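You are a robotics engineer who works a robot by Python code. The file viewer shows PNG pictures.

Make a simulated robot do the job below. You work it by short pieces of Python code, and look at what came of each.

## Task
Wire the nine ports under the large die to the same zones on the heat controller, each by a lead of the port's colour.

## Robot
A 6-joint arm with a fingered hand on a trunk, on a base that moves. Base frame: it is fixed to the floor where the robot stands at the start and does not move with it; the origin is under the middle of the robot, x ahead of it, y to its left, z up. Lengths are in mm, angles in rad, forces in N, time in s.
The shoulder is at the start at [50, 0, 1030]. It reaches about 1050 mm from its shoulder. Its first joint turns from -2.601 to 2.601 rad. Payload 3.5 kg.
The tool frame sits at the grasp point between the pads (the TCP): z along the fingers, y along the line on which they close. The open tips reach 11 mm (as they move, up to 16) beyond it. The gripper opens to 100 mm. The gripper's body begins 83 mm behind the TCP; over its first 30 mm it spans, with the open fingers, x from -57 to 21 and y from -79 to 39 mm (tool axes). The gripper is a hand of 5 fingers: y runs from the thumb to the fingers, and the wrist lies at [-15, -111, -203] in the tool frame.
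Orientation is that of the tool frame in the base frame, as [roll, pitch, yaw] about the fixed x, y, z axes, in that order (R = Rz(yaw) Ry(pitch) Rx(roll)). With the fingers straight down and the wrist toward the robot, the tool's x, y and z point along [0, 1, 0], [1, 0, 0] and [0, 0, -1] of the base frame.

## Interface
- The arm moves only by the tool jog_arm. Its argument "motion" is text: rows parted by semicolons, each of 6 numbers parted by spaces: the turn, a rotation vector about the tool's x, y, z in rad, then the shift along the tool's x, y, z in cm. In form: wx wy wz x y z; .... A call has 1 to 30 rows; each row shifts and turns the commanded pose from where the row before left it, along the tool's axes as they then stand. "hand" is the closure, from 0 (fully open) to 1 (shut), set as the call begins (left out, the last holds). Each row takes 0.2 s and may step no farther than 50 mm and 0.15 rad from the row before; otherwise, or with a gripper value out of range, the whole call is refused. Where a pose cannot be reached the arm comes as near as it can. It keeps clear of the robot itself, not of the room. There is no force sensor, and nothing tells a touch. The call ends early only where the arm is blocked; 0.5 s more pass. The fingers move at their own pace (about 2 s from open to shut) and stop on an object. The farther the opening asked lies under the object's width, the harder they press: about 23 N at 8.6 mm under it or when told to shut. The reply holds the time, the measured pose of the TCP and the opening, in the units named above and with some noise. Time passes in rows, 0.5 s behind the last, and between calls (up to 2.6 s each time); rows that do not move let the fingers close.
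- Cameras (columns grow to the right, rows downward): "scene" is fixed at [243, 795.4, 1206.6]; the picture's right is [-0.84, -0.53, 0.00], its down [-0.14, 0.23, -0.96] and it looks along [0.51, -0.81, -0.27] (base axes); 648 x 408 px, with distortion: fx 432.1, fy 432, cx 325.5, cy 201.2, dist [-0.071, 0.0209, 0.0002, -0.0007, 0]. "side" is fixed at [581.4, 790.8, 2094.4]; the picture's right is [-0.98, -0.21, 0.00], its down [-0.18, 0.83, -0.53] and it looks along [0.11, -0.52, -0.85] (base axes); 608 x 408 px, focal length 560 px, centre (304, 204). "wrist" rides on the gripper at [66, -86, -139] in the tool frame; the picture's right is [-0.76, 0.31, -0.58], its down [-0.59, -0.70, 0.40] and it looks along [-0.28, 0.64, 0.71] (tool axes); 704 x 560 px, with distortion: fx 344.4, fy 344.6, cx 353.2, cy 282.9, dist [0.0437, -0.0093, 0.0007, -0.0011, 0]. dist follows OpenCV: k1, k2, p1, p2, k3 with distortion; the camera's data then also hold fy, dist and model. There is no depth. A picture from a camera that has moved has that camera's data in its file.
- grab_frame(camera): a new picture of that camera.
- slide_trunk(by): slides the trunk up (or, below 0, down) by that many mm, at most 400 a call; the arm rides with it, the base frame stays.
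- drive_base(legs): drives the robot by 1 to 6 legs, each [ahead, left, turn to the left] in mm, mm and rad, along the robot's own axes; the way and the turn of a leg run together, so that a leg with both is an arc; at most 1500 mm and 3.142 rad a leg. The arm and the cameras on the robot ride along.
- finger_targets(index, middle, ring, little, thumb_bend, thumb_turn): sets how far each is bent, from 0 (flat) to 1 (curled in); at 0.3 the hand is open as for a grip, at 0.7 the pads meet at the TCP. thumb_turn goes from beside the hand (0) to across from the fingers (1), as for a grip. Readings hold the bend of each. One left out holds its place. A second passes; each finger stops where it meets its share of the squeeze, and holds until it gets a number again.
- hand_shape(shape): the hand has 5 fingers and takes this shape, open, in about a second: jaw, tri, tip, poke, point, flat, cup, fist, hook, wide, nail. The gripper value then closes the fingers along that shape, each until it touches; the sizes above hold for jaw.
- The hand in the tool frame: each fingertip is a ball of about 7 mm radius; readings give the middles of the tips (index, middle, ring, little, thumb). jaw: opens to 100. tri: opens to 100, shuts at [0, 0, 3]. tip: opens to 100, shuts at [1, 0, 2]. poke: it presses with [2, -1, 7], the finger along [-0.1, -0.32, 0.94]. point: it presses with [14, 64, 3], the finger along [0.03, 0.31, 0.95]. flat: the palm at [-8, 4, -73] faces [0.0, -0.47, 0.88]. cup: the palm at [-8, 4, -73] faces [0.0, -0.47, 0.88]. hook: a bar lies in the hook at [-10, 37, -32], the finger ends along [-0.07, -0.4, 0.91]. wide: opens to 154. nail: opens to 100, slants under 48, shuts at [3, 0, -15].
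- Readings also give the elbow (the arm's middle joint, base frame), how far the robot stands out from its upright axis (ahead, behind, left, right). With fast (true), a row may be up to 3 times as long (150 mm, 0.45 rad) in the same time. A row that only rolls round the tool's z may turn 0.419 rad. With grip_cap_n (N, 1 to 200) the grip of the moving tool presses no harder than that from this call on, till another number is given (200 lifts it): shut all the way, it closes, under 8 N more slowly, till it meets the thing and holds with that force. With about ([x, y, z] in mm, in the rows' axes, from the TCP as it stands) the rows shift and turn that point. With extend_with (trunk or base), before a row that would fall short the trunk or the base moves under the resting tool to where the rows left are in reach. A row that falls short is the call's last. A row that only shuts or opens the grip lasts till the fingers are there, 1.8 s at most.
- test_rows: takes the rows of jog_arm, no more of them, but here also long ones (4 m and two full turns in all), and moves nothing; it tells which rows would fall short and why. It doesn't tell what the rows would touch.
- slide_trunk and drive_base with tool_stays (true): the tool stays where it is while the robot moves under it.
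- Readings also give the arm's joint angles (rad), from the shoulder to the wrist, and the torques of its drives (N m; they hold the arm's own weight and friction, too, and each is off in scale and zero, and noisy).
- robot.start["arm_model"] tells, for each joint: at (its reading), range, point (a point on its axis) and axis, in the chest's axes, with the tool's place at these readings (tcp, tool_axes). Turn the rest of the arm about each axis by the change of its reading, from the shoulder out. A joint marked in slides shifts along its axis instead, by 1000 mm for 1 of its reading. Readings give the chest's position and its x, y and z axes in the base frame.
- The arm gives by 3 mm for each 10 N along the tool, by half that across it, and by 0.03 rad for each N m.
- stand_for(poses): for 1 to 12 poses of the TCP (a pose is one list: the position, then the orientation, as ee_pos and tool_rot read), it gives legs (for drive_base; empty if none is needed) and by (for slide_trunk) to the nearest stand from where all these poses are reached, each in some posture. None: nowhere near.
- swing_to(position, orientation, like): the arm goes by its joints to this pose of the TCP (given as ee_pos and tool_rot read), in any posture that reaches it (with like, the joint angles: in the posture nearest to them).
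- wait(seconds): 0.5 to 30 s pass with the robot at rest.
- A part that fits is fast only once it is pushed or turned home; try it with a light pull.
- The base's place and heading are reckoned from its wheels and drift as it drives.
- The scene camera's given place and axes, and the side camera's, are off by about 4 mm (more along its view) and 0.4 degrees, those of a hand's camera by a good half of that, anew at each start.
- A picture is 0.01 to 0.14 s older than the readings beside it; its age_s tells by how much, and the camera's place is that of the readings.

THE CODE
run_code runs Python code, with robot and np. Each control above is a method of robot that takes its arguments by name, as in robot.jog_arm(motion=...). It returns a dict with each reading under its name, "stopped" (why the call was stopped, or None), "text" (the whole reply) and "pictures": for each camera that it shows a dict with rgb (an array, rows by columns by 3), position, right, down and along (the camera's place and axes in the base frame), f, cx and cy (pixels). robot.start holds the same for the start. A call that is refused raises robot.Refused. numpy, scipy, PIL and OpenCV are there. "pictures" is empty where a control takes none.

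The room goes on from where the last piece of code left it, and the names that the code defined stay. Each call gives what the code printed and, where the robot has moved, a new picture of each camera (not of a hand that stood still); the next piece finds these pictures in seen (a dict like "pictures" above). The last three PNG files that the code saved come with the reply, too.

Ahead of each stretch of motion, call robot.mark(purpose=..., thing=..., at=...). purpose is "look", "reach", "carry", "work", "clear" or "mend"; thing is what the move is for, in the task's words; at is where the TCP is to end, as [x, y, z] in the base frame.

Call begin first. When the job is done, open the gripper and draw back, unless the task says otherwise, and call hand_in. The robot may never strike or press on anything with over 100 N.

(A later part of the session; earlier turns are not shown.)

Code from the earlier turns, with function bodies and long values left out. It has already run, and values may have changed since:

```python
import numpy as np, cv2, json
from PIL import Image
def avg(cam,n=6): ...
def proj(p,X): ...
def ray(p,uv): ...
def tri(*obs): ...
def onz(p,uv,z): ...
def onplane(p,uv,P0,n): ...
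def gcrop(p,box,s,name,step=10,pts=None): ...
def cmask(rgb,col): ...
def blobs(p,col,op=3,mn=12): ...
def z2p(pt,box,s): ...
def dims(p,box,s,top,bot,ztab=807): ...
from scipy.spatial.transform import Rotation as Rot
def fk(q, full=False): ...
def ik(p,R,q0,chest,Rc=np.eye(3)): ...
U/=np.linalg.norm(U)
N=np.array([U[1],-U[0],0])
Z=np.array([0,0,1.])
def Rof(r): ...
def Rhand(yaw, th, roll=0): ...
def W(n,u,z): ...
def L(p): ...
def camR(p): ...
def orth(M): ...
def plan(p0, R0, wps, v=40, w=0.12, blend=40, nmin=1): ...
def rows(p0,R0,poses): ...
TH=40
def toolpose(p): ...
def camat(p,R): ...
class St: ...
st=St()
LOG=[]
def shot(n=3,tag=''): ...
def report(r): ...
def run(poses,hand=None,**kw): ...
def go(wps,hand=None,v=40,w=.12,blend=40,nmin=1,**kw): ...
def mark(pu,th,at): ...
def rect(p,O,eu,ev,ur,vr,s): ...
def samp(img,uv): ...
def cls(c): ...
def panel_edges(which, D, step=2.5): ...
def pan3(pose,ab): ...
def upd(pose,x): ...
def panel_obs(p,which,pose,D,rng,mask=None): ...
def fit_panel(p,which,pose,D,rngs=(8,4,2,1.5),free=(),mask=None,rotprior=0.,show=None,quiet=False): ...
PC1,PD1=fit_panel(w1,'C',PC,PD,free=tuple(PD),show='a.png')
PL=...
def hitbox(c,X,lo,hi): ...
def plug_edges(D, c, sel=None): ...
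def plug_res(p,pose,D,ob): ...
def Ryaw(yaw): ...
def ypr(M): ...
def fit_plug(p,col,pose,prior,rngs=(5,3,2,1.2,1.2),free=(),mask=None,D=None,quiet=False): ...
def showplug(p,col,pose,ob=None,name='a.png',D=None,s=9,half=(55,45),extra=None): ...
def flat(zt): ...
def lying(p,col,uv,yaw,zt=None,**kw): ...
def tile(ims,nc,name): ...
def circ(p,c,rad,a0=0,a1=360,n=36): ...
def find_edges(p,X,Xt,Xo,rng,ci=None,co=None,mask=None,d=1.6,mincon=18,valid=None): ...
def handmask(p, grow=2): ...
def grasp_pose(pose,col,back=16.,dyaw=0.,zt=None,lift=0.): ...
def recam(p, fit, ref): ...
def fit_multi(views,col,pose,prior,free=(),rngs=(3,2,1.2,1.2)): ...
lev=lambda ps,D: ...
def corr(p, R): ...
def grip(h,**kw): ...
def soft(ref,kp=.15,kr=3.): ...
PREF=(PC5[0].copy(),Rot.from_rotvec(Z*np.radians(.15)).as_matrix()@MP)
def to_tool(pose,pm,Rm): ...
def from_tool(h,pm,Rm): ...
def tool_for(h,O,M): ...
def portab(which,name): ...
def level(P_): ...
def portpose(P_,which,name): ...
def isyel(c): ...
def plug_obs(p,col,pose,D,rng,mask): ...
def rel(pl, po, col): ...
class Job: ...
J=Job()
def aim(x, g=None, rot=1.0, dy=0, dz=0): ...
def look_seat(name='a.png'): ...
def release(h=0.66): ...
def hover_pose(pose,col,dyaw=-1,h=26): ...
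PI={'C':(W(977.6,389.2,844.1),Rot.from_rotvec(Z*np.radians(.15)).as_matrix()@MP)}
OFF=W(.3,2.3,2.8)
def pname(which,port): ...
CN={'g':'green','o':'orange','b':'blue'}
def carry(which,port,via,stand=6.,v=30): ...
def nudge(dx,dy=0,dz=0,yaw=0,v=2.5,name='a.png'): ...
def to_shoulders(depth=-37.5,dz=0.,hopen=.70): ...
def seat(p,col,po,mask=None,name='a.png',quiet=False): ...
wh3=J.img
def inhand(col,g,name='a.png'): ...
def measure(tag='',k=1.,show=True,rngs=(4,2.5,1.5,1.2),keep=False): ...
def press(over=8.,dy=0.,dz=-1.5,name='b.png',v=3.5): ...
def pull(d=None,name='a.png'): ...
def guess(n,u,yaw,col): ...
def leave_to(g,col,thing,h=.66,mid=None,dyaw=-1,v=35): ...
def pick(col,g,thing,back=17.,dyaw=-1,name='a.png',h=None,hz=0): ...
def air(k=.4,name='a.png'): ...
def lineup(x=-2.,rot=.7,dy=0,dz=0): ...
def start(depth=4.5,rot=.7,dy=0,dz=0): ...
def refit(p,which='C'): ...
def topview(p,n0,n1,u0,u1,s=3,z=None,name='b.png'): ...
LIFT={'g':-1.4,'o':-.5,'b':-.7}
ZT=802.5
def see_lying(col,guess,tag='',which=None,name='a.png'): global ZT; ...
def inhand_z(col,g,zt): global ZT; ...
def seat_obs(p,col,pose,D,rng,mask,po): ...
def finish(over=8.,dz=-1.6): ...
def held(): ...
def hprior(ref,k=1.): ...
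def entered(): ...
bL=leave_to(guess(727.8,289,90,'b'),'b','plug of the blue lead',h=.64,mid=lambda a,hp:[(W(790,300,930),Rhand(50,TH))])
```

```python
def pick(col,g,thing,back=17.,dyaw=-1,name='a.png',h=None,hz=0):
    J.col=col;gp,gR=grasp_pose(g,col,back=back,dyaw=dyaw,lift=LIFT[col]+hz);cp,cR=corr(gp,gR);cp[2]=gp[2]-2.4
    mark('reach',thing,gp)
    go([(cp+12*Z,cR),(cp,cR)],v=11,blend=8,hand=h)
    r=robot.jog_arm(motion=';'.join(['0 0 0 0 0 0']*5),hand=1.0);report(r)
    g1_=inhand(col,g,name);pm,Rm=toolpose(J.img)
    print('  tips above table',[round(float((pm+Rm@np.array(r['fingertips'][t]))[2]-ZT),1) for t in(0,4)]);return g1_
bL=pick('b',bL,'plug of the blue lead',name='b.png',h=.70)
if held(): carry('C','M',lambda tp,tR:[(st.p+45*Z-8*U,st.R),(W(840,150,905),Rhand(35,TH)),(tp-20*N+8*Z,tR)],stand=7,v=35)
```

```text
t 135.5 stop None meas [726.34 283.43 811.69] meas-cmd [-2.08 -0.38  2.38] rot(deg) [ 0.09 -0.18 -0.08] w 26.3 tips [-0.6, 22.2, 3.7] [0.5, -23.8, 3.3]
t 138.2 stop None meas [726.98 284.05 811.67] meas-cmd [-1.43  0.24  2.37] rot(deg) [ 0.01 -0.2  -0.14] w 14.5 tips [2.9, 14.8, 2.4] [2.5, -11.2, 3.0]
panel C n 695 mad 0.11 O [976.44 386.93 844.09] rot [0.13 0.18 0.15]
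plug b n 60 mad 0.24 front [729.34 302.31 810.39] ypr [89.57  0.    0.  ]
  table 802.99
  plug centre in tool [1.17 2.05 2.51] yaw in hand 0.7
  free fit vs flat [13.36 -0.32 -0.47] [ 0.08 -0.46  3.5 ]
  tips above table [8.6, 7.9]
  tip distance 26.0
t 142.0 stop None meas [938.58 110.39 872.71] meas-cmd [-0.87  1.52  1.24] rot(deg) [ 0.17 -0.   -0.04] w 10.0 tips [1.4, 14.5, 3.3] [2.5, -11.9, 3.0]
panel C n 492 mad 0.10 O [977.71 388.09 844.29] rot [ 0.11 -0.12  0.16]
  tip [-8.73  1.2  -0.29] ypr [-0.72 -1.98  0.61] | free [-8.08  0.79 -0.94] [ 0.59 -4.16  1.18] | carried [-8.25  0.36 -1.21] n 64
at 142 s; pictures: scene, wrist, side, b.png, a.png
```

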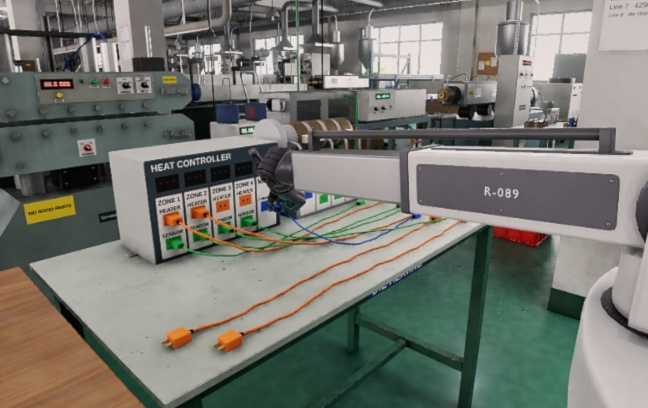

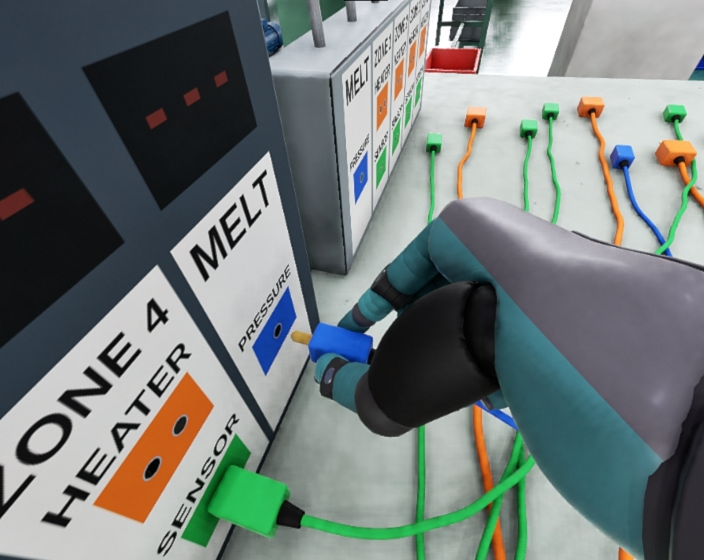

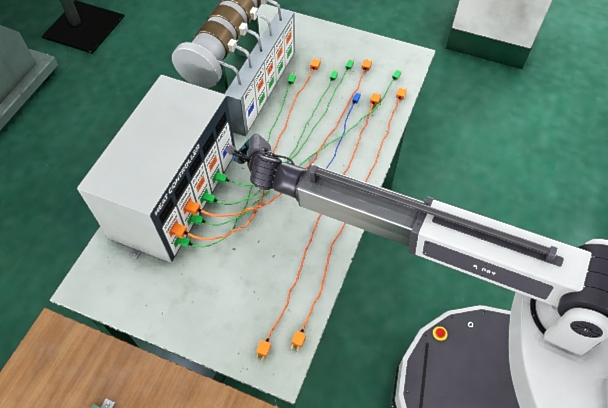

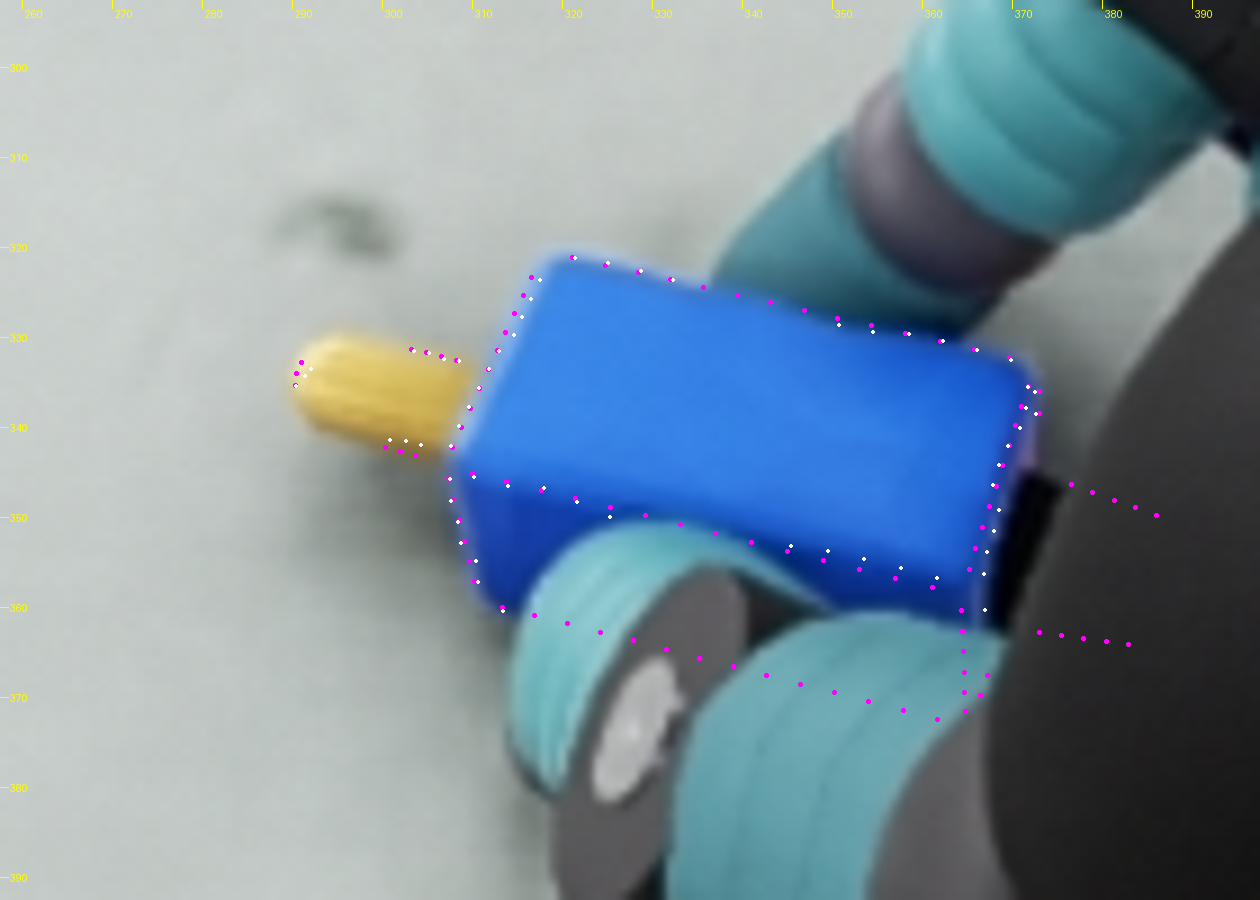

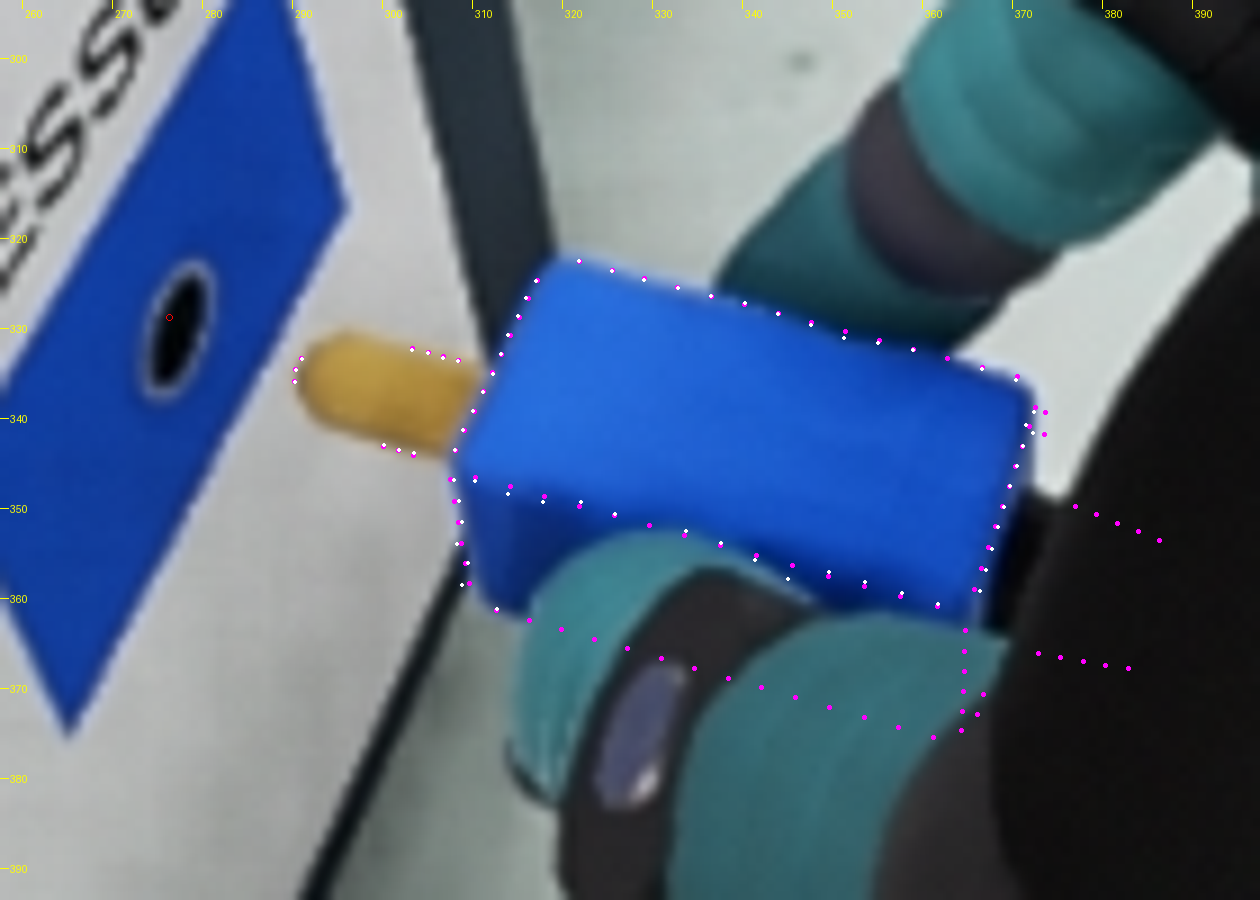

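```python
def portview(p,P_,ab,name=None,s=12,hw=26,hh=20):
    from PIL import ImageDraw
    im=rect(p,pan3(P_,ab+np.array([-hw,hh])),P_[1][:,0],-P_[1][:,1],(0,2*hw),(0,2*hh),s);I=Image.fromarray(im);D=ImageDraw.Draw(I)
    D.rectangle([(hw-20)*s,(hh-14)*s,(hw+20)*s,(hh+14)*s],outline='red');D.line([(hw*s,(hh-5)*s),(hw*s,(hh+5)*s)],fill='red');D.line([((hw-10)*s,hh*s),((hw+10)*s,hh*s)],fill='red')
    if name:I.save(name)
    return I
Pa,_=fit_panel(wh3,'C',PREF,PD1,mask=handmask(wh3),quiet=True)
tile([portview(J.img,J.P['C'],portab('C','M')),portview(wh3,Pa,portab('C','M')),portview(wh3,Pa,portab('C','H4')),portview(J.img,J.P['C'],portab('C','H4'))],2,'a.png')
```

```text
at 142 s; pictures: a.png
```

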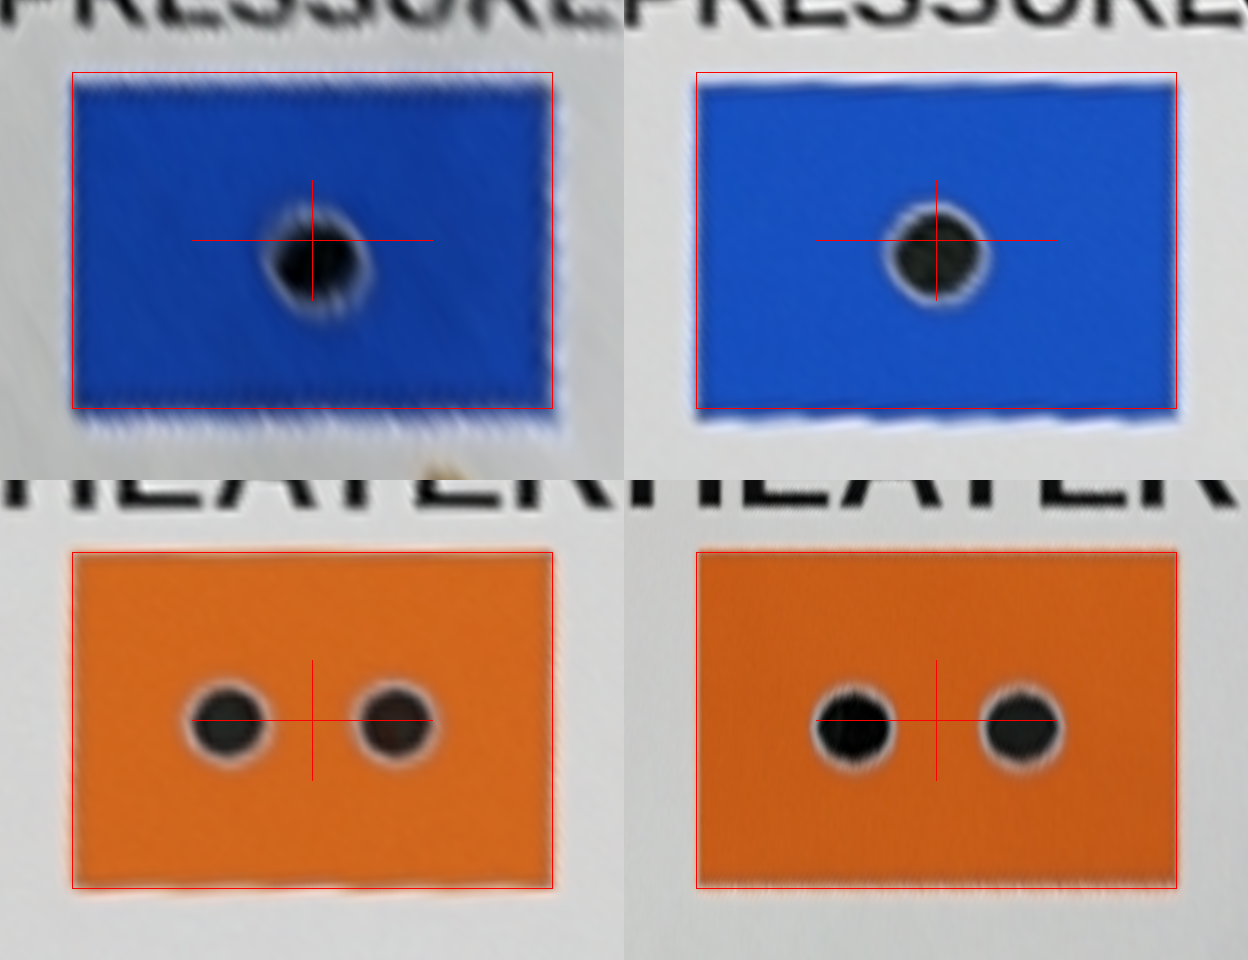

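```python
def panel_edges(which,D,step=2.5):
    rs=[]
    for k in range(5):
        a=70.*k;melt=(k==4) if which=='C' else (k==0)
        if melt: rs.append((a-D['pw'],a+D['pw'],28-D['ph'],28+D['ph'],'b','w',40,28))
        else:
            rs.append((a-D['pw'],a+D['pw'],-D['ph'],D['ph'],'g','w',40,28));rs.append((a-D['pw'],a+D['pw'],D['hb']-D['ph'],D['hb']+D['ph'],'o','w',40,28))
        rs.append((a-D['cw'],a+D['cw'],D['c0'],D['c1'],'w','d' if which=='C' else 'x',64,145))
        if which=='C': rs.append((a-D['dw'],a+D['dw'],D['d0'],D['d1'],'k','d',56,34))
    P_=[];Nn=[];ci=[];co=[]
    for a0,a1,b0,b1,i_,o_,w_,h_ in rs:
        for t in np.linspace(2/w_,1-2/w_,int(w_/step)):
            P_+=[(a0+t*(a1-a0),b0),(a0+t*(a1-a0),b1)];Nn+=[(0,-1),(0,1)];ci+=[i_]*2;co+=[o_]*2
        for t in np.linspace(2/h_,1-2/h_,int(h_/step)):
            P_+=[(a0,b0+t*(b1-b0)),(a1,b0+t*(b1-b0))];Nn+=[(-1,0),(1,0)];ci+=[i_]*2;co+=[o_]*2
    return np.array(P_),np.array(Nn,float),np.array(ci),np.array(co)
def portab(which,name):
    if name=='M': return np.array([280. if which=='C' else 0.,28.])
    k=int(name[1])-1+(0 if which=='C' else 1);return np.array([70.*k,58. if name[0]=='H' else 0.])
measure(show=False)
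start(depth=5,rot=.6,dz=-.6,dy=.2);J.I.save('c.png')
if entered(): finish(dz=-1.3)
```

```text
panel C n 491 mad 0.10 O [977.69 388.06 844.24] rot [ 0.1  -0.13  0.17]
  tip [-8.8   1.22  0.77] ypr [-0.82 -1.99  0.41] | free [-8.33  0.81  0.06] [-0.05 -3.17  0.65] | carried [-8.3  0.4 -0.2] n 63
t 143.5 stop None meas [952.05 108.41 872.6 ] meas-cmd [-1.2   0.78  1.81] rot(deg) [ 0.07 -0.19  0.01] w 9.6 tips [1.4, 12.3, 2.8] [1.5, -11.6, 2.6]
[0.27, 32.22, -1.22, -1.25, -0.87, 0.46, -0.12]
panel C n 461 mad 0.08 O [977.96 388.39 844.57] rot [ 0.07 -0.17  0.15]
  tip [ 3.96 -0.49 -0.7 ] ypr [-0.29 -0.27 -1.1 ] | free [ 3.81 -0.06 -0.08] [ 0.11 -0.74 -2.07] | carried [ 5.03 -1.68 -1.37] n 53
t 145.4 stop None meas [964.06 110.23 873.16] meas-cmd [-6.33  1.47  3.63] rot(deg) [ 0.21  0.   -0.27] w 10.8 tips [0.8, 14.9, 3.3] [-2.5, -10.5, 2.2]
  seat gap 0.06 yz [-0.04  0.02] ypr [ 0.53 -0.1   0.24] score 32
  hand depth -13.95 torques [-2.02, 33.68, -1.84, 15.8, -0.74, 1.97, 0.04]
t 146.5 stop None meas [962.57 109.25 874.14] meas-cmd [2.48 1.06 3.33] rot(deg) [ 0.11 -0.37  0.07] w 10.6 tips [0.8, 14.9, 3.3] [-0.8, -10.7, 1.9]
  seat gap 0.13 yz [-0.03  0.02] ypr [ 0.2  -0.54  0.  ] score 32
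  hand depth -16.12 torques [0.94, 27.78, -1.61, -8.23, -0.73, -0.54, -0.43]
at 147 s; pictures: scene, wrist, side, c.png, b.png, a.png
```

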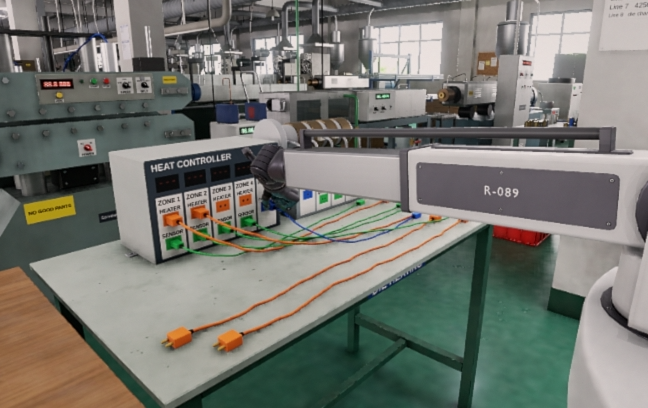

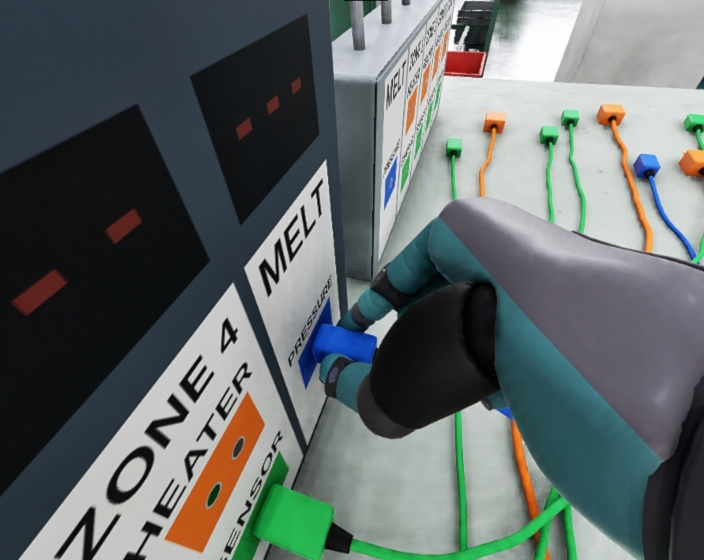

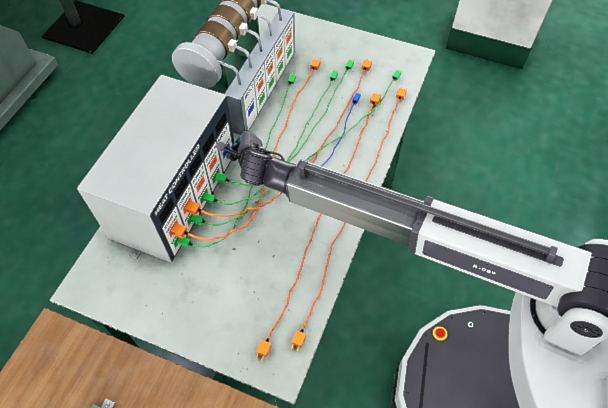

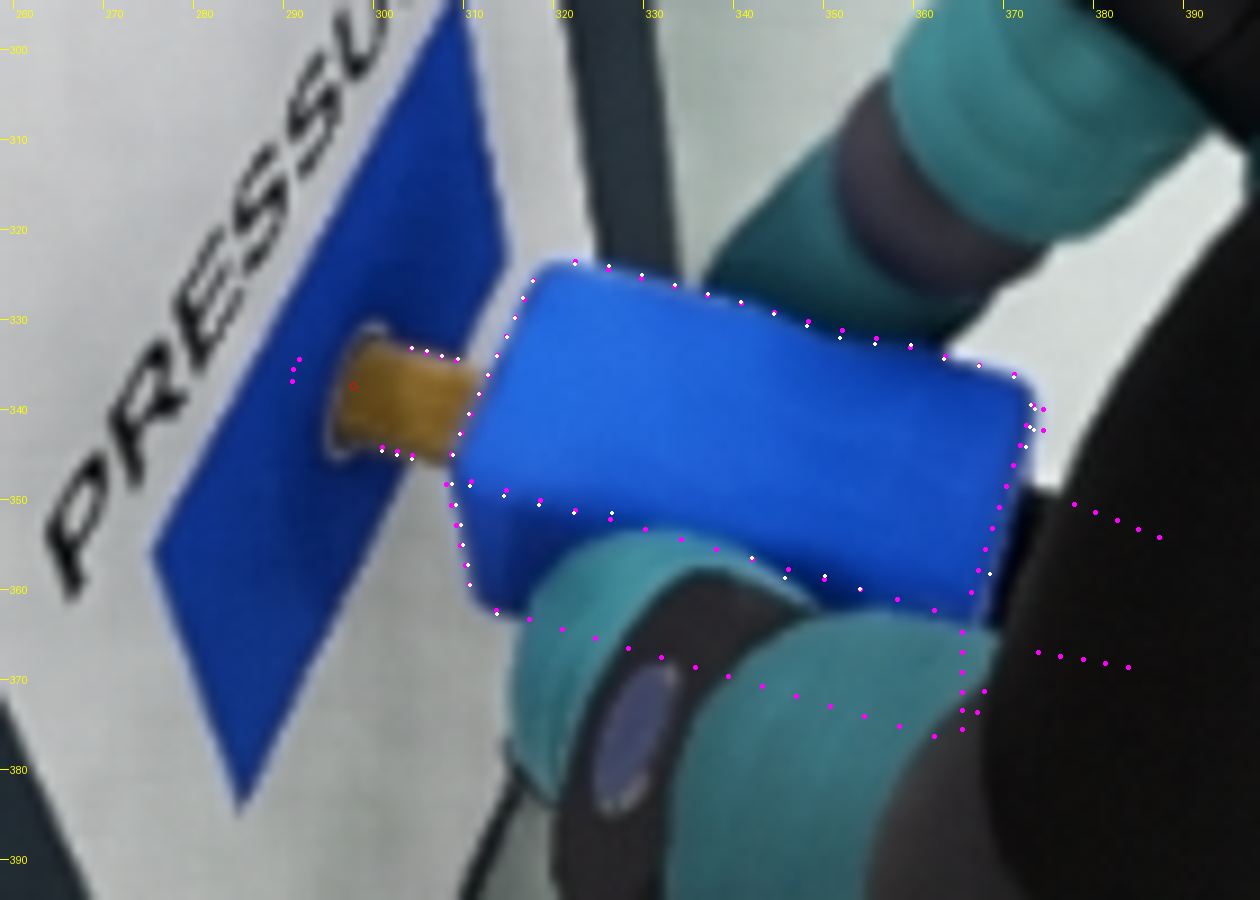

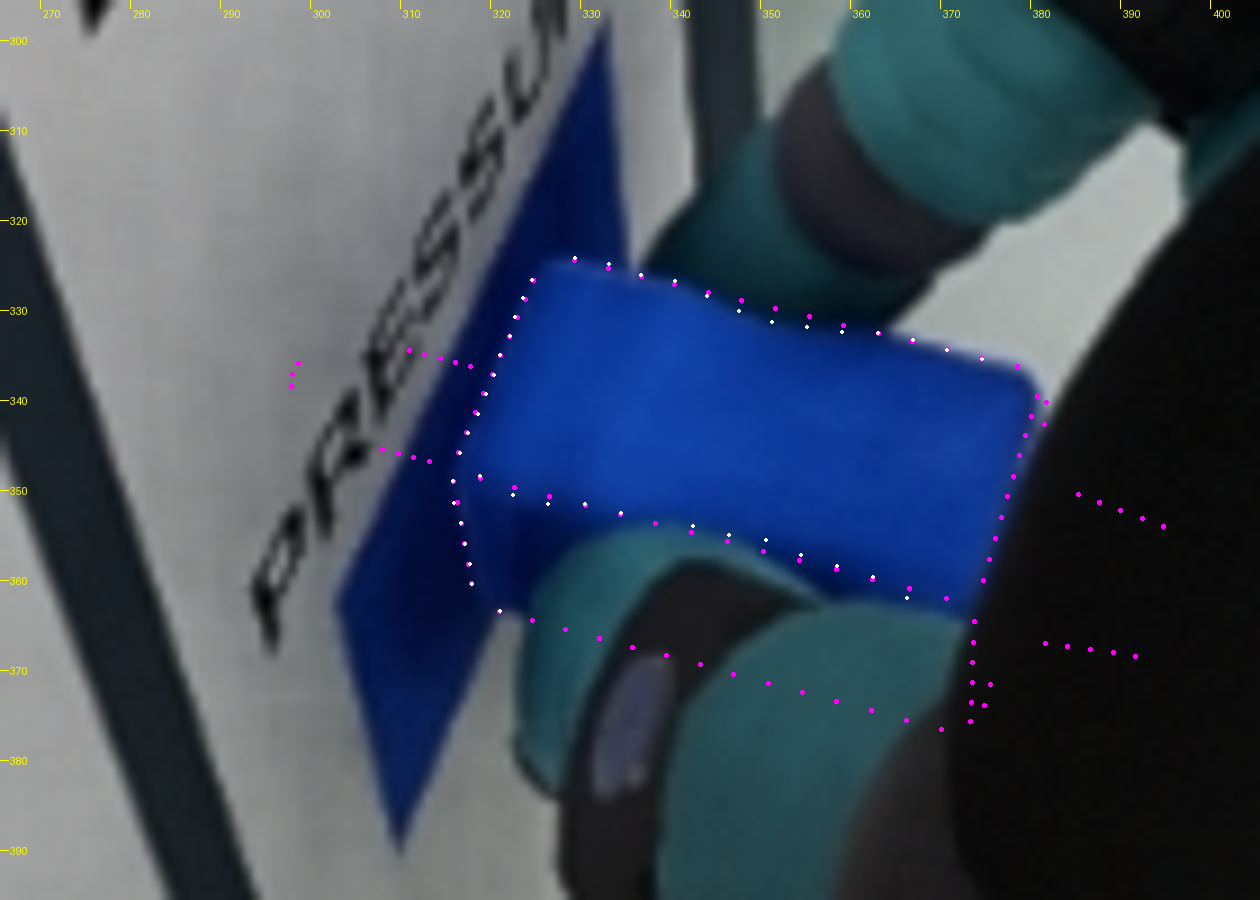

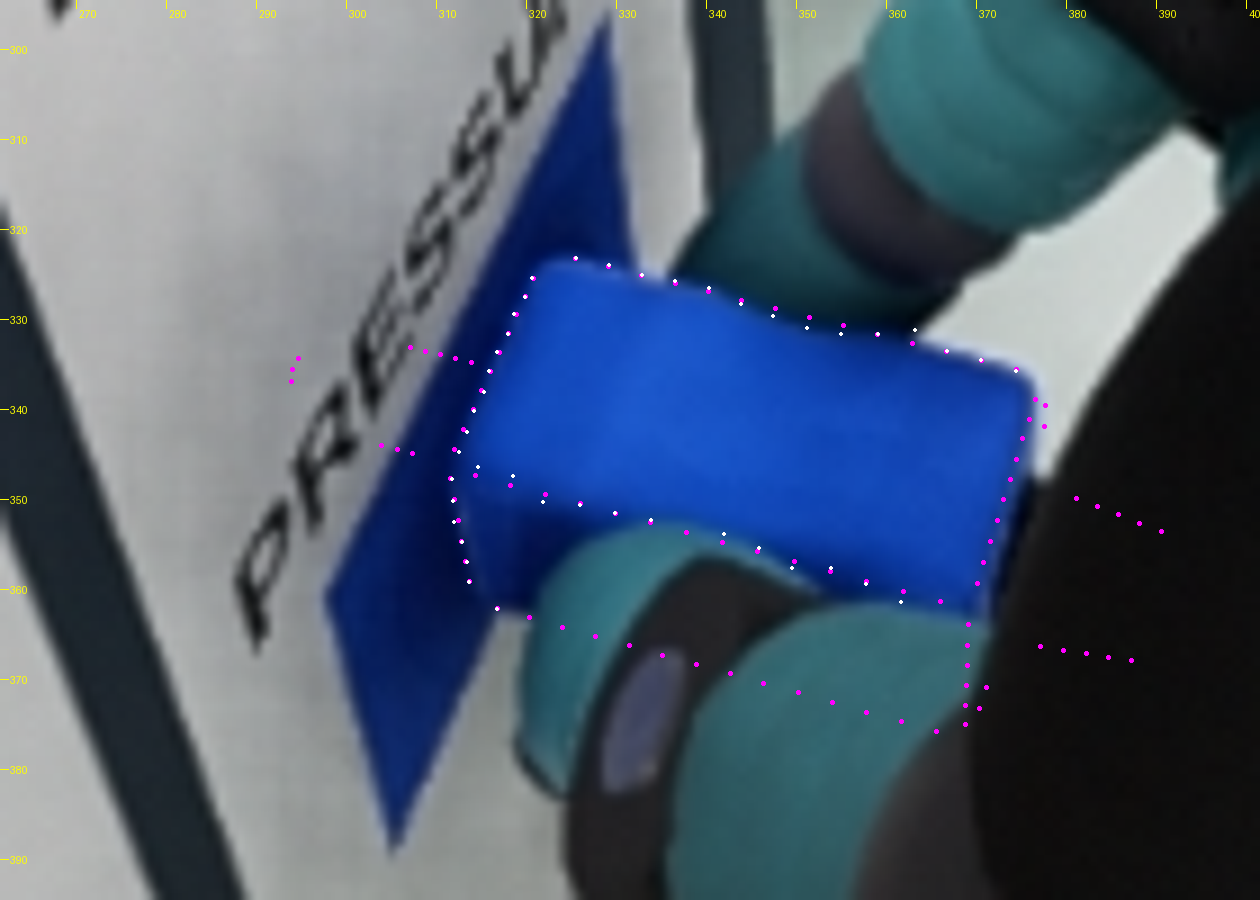

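```python
wM=refit(LOG[-4]) if False else None
pm_=[p for p in LOG if p['tag']==''][-2];wM=refit(pm_)
ZT=802.8
s=avg('side',3)
tile([topview(wM,560,1000,-620,-120,s=1.6,z=808,name=None),topview(s,560,1000,-620,-120,s=1.6,z=814,name=None)],2,'a.png')
gcrop(s,(150,30,430,300),5,'b.png')
tests={'o3L':(W(669,552,812),Rhand(89,TH)),'o4L':(W(603,500,812),Rhand(89,TH)),'o4Lh':(W(603,485,865),Rhand(89,TH)),'H3':(W(965,249,905),Rhand(0,35)),'H4':(W(965,179,905),Rhand(0,35)),
'DM':(W(965,-48,873),Rhand(0,TH)),'DS4':(W(965,-327,845),Rhand(0,TH)),'DH4':(W(965,-327,905),Rhand(0,35)),
'g2R':(W(823,-325,812),Rhand(-80,TH)),'g3R':(W(790,-400,812),Rhand(-90,TH)),'bR':(W(725,-260,812),Rhand(-90,TH)),'o2R':(W(742,-400,812),Rhand(-90,TH)),'o3R':(W(671,-275,812),Rhand(-90,TH)),'g4R':(W(641,-410,812),Rhand(-90,TH)),'o4R':(W(608,-323,812),Rhand(-90,TH)),'g1R_B':(W(940,-265,812),Rhand(100,-35))}
for ch in [W(150,-40,1090),W(140,0,1090),W(160,20,1050)]:
    print(L(ch))
    for k,(p,R) in tests.items():
        q,ok=ik(p,R,[-0.2,1.4,0,.2,-1.0 if '_B' not in k else 0,-1.2,1.5],ch);print('  ',k,q,ok)
```

```text
[ 150.  -40. 1090.]
   o3L [-0.72  1.34  0.    0.1  -0.37 -0.47  1.41] True
   o4L [-0.76  1.31  0.    0.02 -0.46 -0.45  1.52] True
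   o4Lh [-0.74  1.41  0.    0.   -0.36 -0.53  1.4 ] True
   H3 [-0.37  1.53  0.    0.27 -0.86 -1.47  2.4 ] True
   H4 [-0.29  1.53  0.    0.23 -0.86 -1.41  2.34] True
   DM [ 0.03  1.46  0.    0.15 -0.88 -1.07  2.25] True
   DS4 [ 0.47  1.42  0.    0.18 -0.71 -0.73  1.9 ] True
   DH4 [ 0.46  1.53  0.    0.18 -0.62 -0.88  1.74] True
   g2R [ 0.37  1.39  0.    0.25 -0.8  -1.84  2.99] True
   g3R [ 0.49  1.39  0.    0.27 -0.78 -1.88  3.02] False
   bR [ 0.31  1.37  0.    0.17 -0.7  -1.97  3.17] False
   o2R [ 0.51  1.38  0.    0.22 -0.79 -1.85  3.01] False
   o3R [ 0.35  1.35  0.    0.12 -0.71 -1.94  3.16] False
   g4R [ 0.58  1.36  0.    0.13 -0.81 -1.78  2.98] True
   o4R [ 0.46  1.33  0.    0.08 -0.76 -1.85  3.09] False
   g1R_B [ 0.42  1.41  0.    0.16 -0.33 -0.59 -0.43] True
[ 140.    0. 1090.]
   o3L [-0.66  1.33  0.    0.08 -0.28 -0.44  1.29] True
   o4L [-0.69  1.29  0.    0.   -0.36 -0.41  1.39] True
   o4Lh [-0.67  1.4   0.   -0.02 -0.26 -0.5   1.27] False
   H3 [-0.32  1.53  0.    0.26 -0.86 -1.43  2.36] True
   H4 [-0.23  1.53  0.    0.23 -0.85 -1.37  2.3 ] True
   DM [ 0.09  1.46  0.    0.16 -0.86 -1.02  2.2 ] True
   DS4 [ 0.52  1.43  0.    0.2  -0.67 -0.7   1.83] True
   DH4 [ 0.51  1.53  0.    0.2  -0.59 -0.86  1.68] True
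   g2R [ 0.42  1.39  0.    0.27 -0.82 -1.81  2.95] True
   g3R [ 0.54  1.4   0.    0.29 -0.8  -1.85  2.98] True
   bR [ 0.37  1.37  0.    0.19 -0.73 -1.94  3.12] False
   o2R [ 0.56  1.39  0.    0.25 -0.81 -1.82  2.97] True
   o3R [ 0.41  1.36  0.    0.14 -0.74 -1.9   3.1 ] False
   g4R [ 0.63  1.36  0.    0.16 -0.83 -1.75  2.94] True
   o4R [ 0.52  1.34  0.    0.1  -0.79 -1.82  3.04] False
   g1R_B [ 0.47  1.41  0.    0.18 -0.25 -0.58 -0.53] True
[ 160.   20. 1050.]
   o3L [-0.66  1.39  0.    0.04 -0.25 -0.5   1.26] True
   o4L [-0.69  1.36  0.   -0.04 -0.32 -0.48  1.35] False
   o4Lh [-0.67  1.48  0.   -0.06 -0.23 -0.58  1.24] False
   H3 [-0.31  1.59  0.    0.23 -0.85 -1.46  2.31] True
   H4 [-0.22  1.59  0.    0.2  -0.84 -1.39  2.25] True
   DM [ 0.12  1.52  0.    0.13 -0.82 -1.04  2.13] True
   DS4 [ 0.56  1.48  0.    0.18 -0.6  -0.72  1.73] True
   DH4 [ 0.55  1.59  0.    0.19 -0.54 -0.89  1.6 ] True
   g2R [ 0.45  1.45  0.    0.25 -0.84 -1.82  2.89] True
   g3R [ 0.57  1.45  0.    0.27 -0.82 -1.86  2.92] True
   bR [ 0.41  1.43  0.    0.17 -0.76 -1.96  3.05] False
   o2R [ 0.6   1.44  0.    0.23 -0.83 -1.83  2.91] True
   o3R [ 0.45  1.42  0.    0.12 -0.77 -1.92  3.03] False
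   g4R [ 0.68  1.42  0.    0.14 -0.85 -1.76  2.87] True
   o4R [ 0.57  1.41  0.    0.08 -0.82 -1.83  2.95] True
   g1R_B [ 0.51  1.47  0.    0.16 -0.18 -0.63 -0.62] True
at 147 s; pictures: a.png, b.png
```

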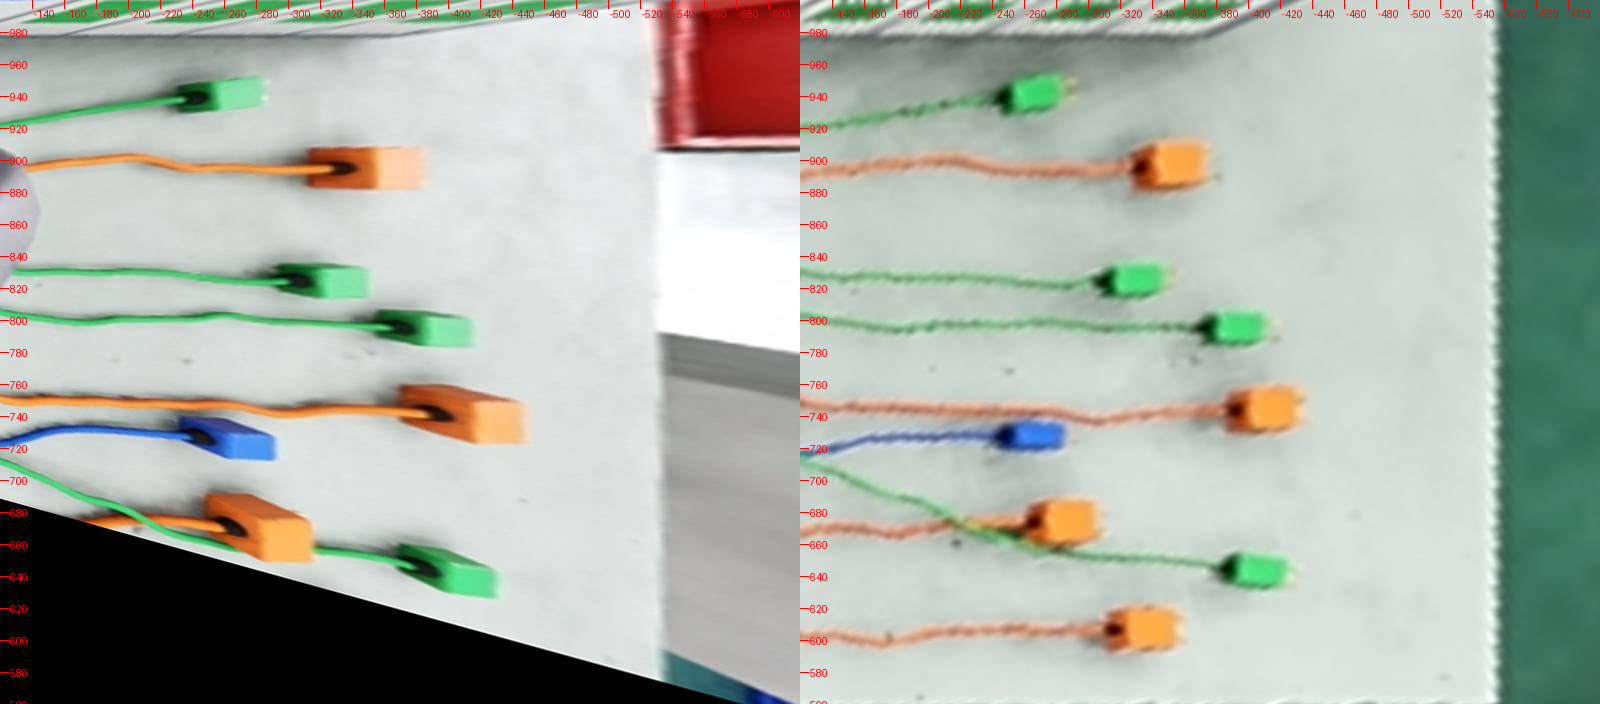

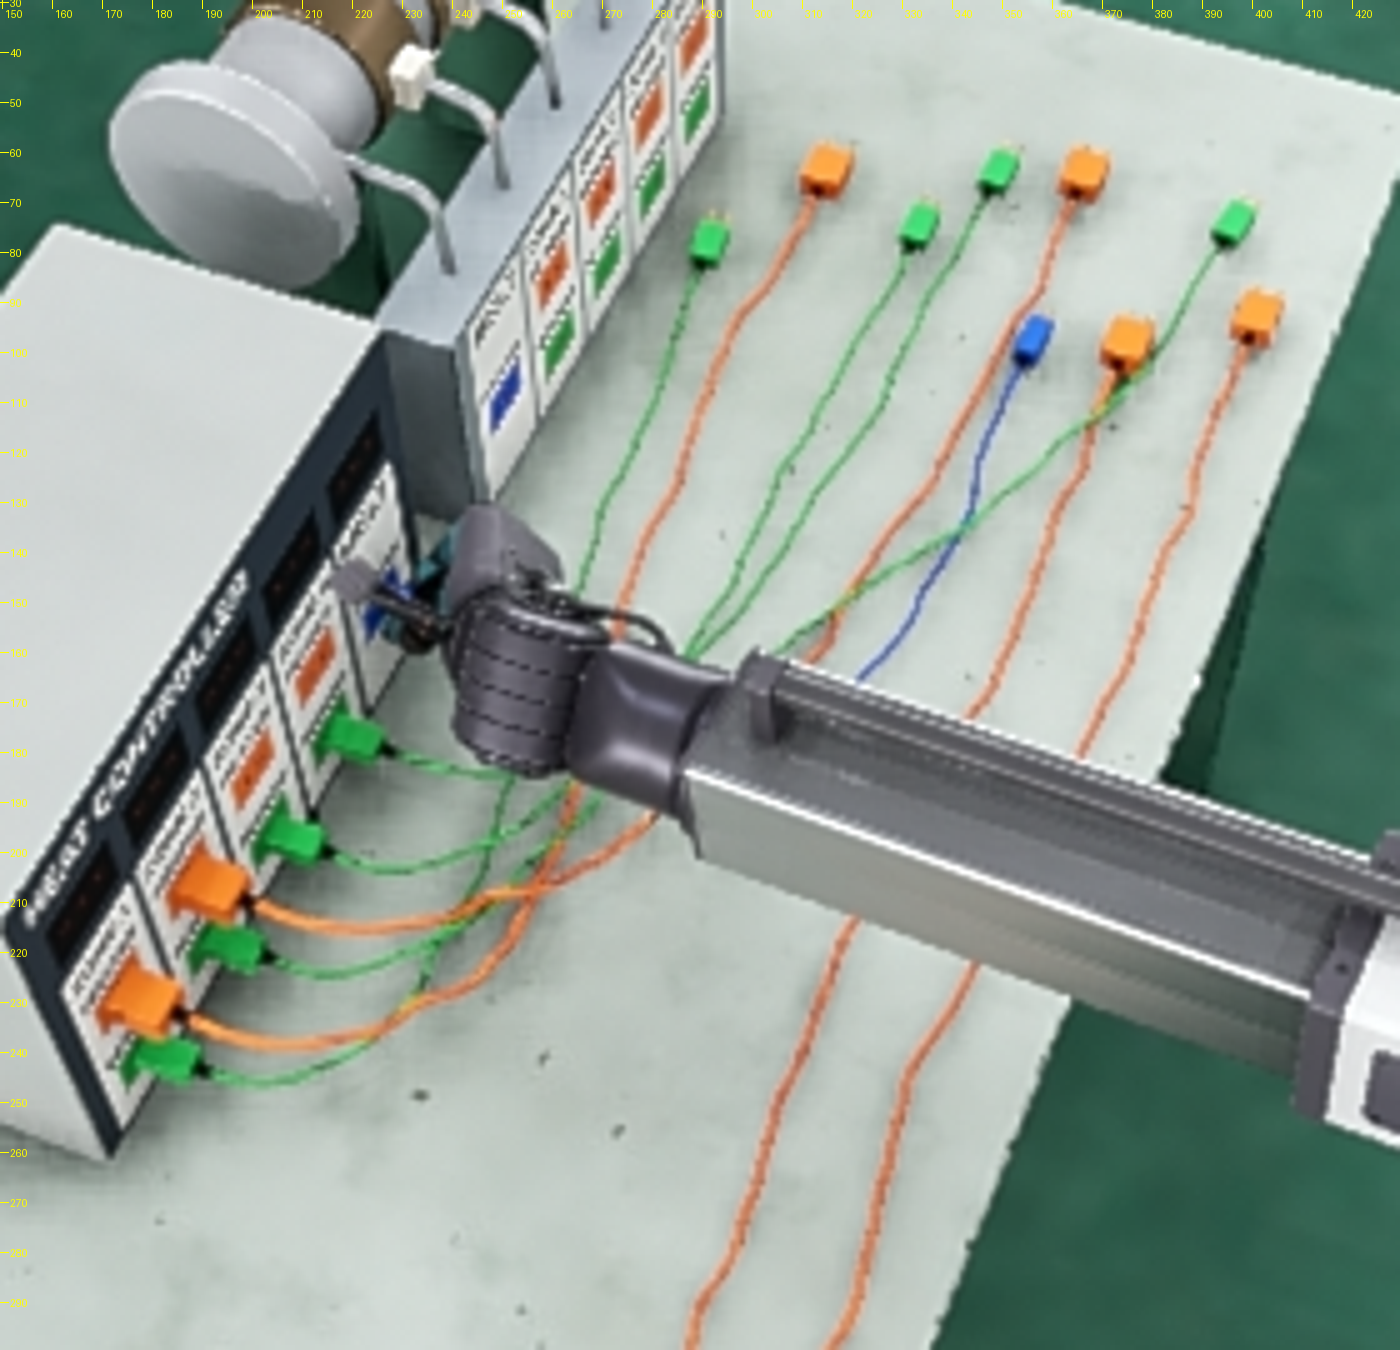

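```python
o3=leave_to(guess(668.5,551.5,90,'o'),'o','plug of the third orange lead',h=.62,mid=lambda a,hp:[(W(800,280,950),Rhand(35,TH))],v=42)
print(st.r['joint angles'])
```

```text
t 151.7 stop None meas [960.1  109.48 872.74] meas-cmd [0.01 1.29 1.92] rot(deg) [ 0.1  -0.18  0.08] w 33.0 tips [0.8, 26.1, 3.5] [-0.2, -26.4, 3.3]
t 155.5 stop None meas [668.01 542.18 840.08] meas-cmd [-0.44  2.37  1.2 ] rot(deg) [ 0.26 -0.53 -0.12] w 33.2 tips [0.8, 26.1, 3.5] [-0.2, -26.4, 3.3]
panel C n 275 mad 0.07 O [974.56 389.64 843.65] rot [0.08 0.19 0.39]
plug o n 69 mad 0.16 front [666.91 567.36 811.43] ypr [90.47  0.    0.  ]
  table 803.23
[-0.079, 1.36, 0.0, 0.028, 0.653, -0.586, 0.108]
at 155 s; pictures: scene, wrist, side, a.png
```

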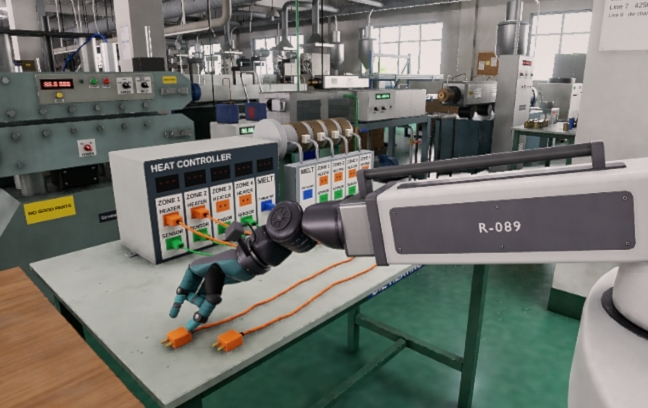

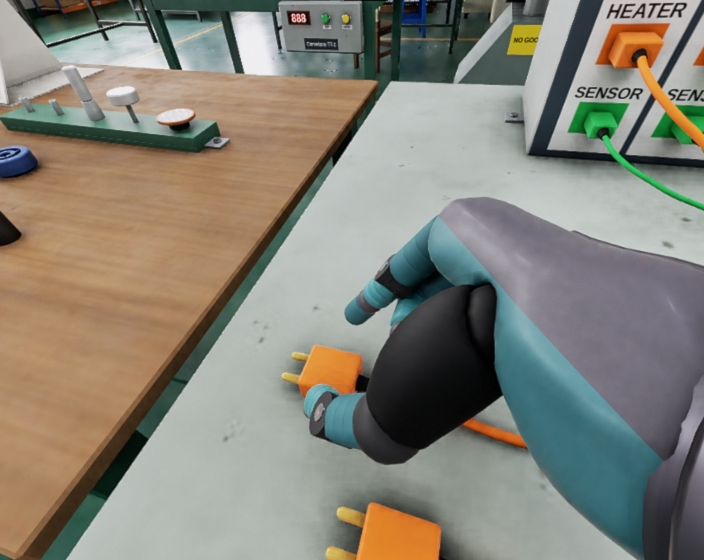

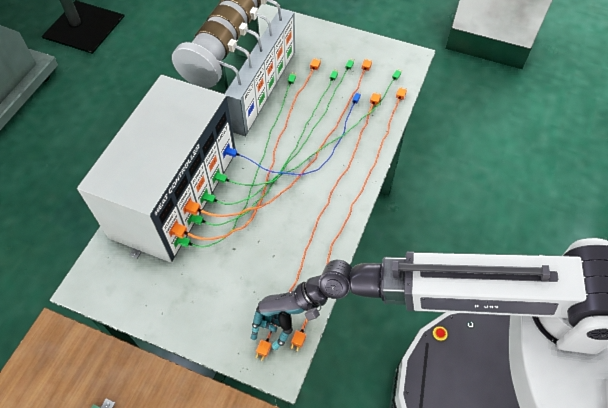

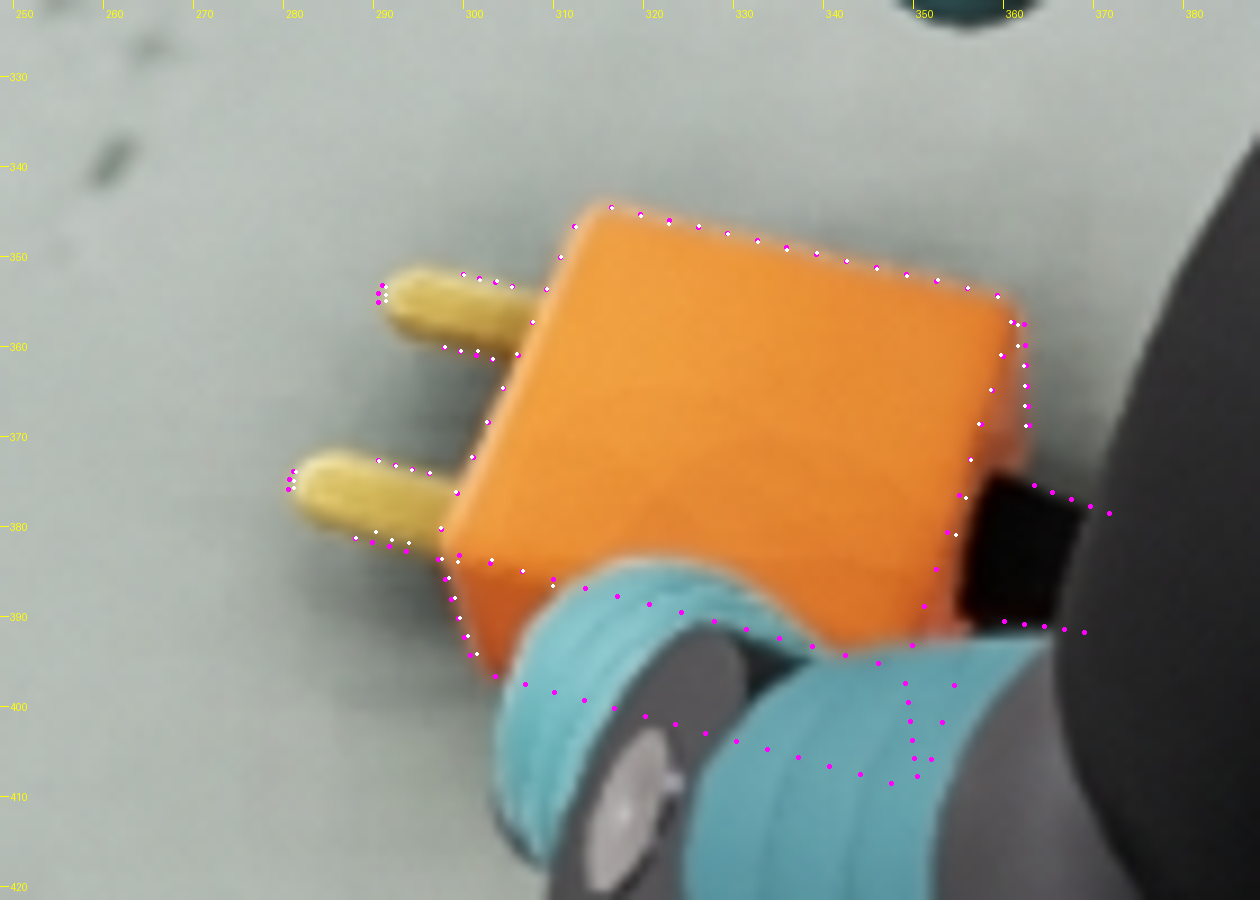

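```python
def carry(which,port,via,stand=6.,v=30,pitch=None):
    J.which,J.port=which,port;J.name=CN[J.col]+' plug in '+pname(which,port);J.P[which]=PI[which]
    pitch={'g':0.,'o':4.,'b':1.5}[J.col] if pitch is None else pitch
    po=portpose(PI[which],which,port);tp,tR=tool_for(J.H,po[0]-po[1][:,0]*(PL[J.col]['pl']+stand),po[1])
    tR=Rot.from_rotvec(po[1][:,1]*np.radians(pitch)).as_matrix()@tR
    mark('carry',CN[J.col]+' plug to '+pname(which,port),tp);tp=tp-OFF
    go(via(tp,tR)+[(tp,tR)],v=v,w=.13,blend=25)
    return measure(keep=True)
OFF=W(0,1.8,2.2)
o3=pick('o',o3,'plug of the third orange lead',name='b.png',back=18)
if held(): carry('C','H3',lambda tp,tR:[(st.p+50*Z-15*U,st.R),(W(830,300,935),Rhand(30,TH)),(tp-20*N+7*Z,tR)],stand=7,v=42)
```

```text
t 156.5 stop None meas [666.14 545.38 812.26] meas-cmd [-1.33  1.07  1.85] rot(deg) [-0.01 -0.29 -0.28] w 33.1 tips [0.8, 26.1, 3.5] [-0.2, -26.4, 3.3]
t 158.4 stop None meas [666.14 545.34 812.23] meas-cmd [-1.33  1.03  1.82] rot(deg) [-0.07 -0.3  -0.28] w 24.6 tips [0.8, 16.7, 2.9] [-0.2, -19.2, 2.9]
panel C n 188 mad 0.08 O [975.19 387.31 842.47] rot [ 0.06 -0.09 -0.17]
plug o n 83 mad 0.21 front [665.21 567.14 808.67] ypr [93.32  0.   -0.  ]
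  table 800.46
  plug centre in tool [ 2.22 -0.04  6.46] yaw in hand 4.0
  free fit vs flat [12.64  1.    1.45] [ 0.18  0.51 -0.03]
  tips above table [10.0, 9.5]
  tip distance 35.9
t 162.4 stop None meas [934.24 251.18 903.49] meas-cmd [-1.7   3.54  0.03] rot(deg) [-0.04 -0.16  0.14] w 20.7 tips [1.1, 16.8, 3.0] [-0.6, -17.6, 2.3]
panel C n 872 mad 0.10 O [976.79 390.12 844.02] rot [ 0.23 -0.09  0.25]
  tip [-8.64  2.02 -1.42] ypr [ 0.73  0.24 -1.12] | free [-8.88  2.64 -0.21] [ 1.01 -0.09 -1.75] | carried [-8.36  1.13 -3.86] n 85
at 162 s; pictures: scene, wrist, side, b.png, a.png
```

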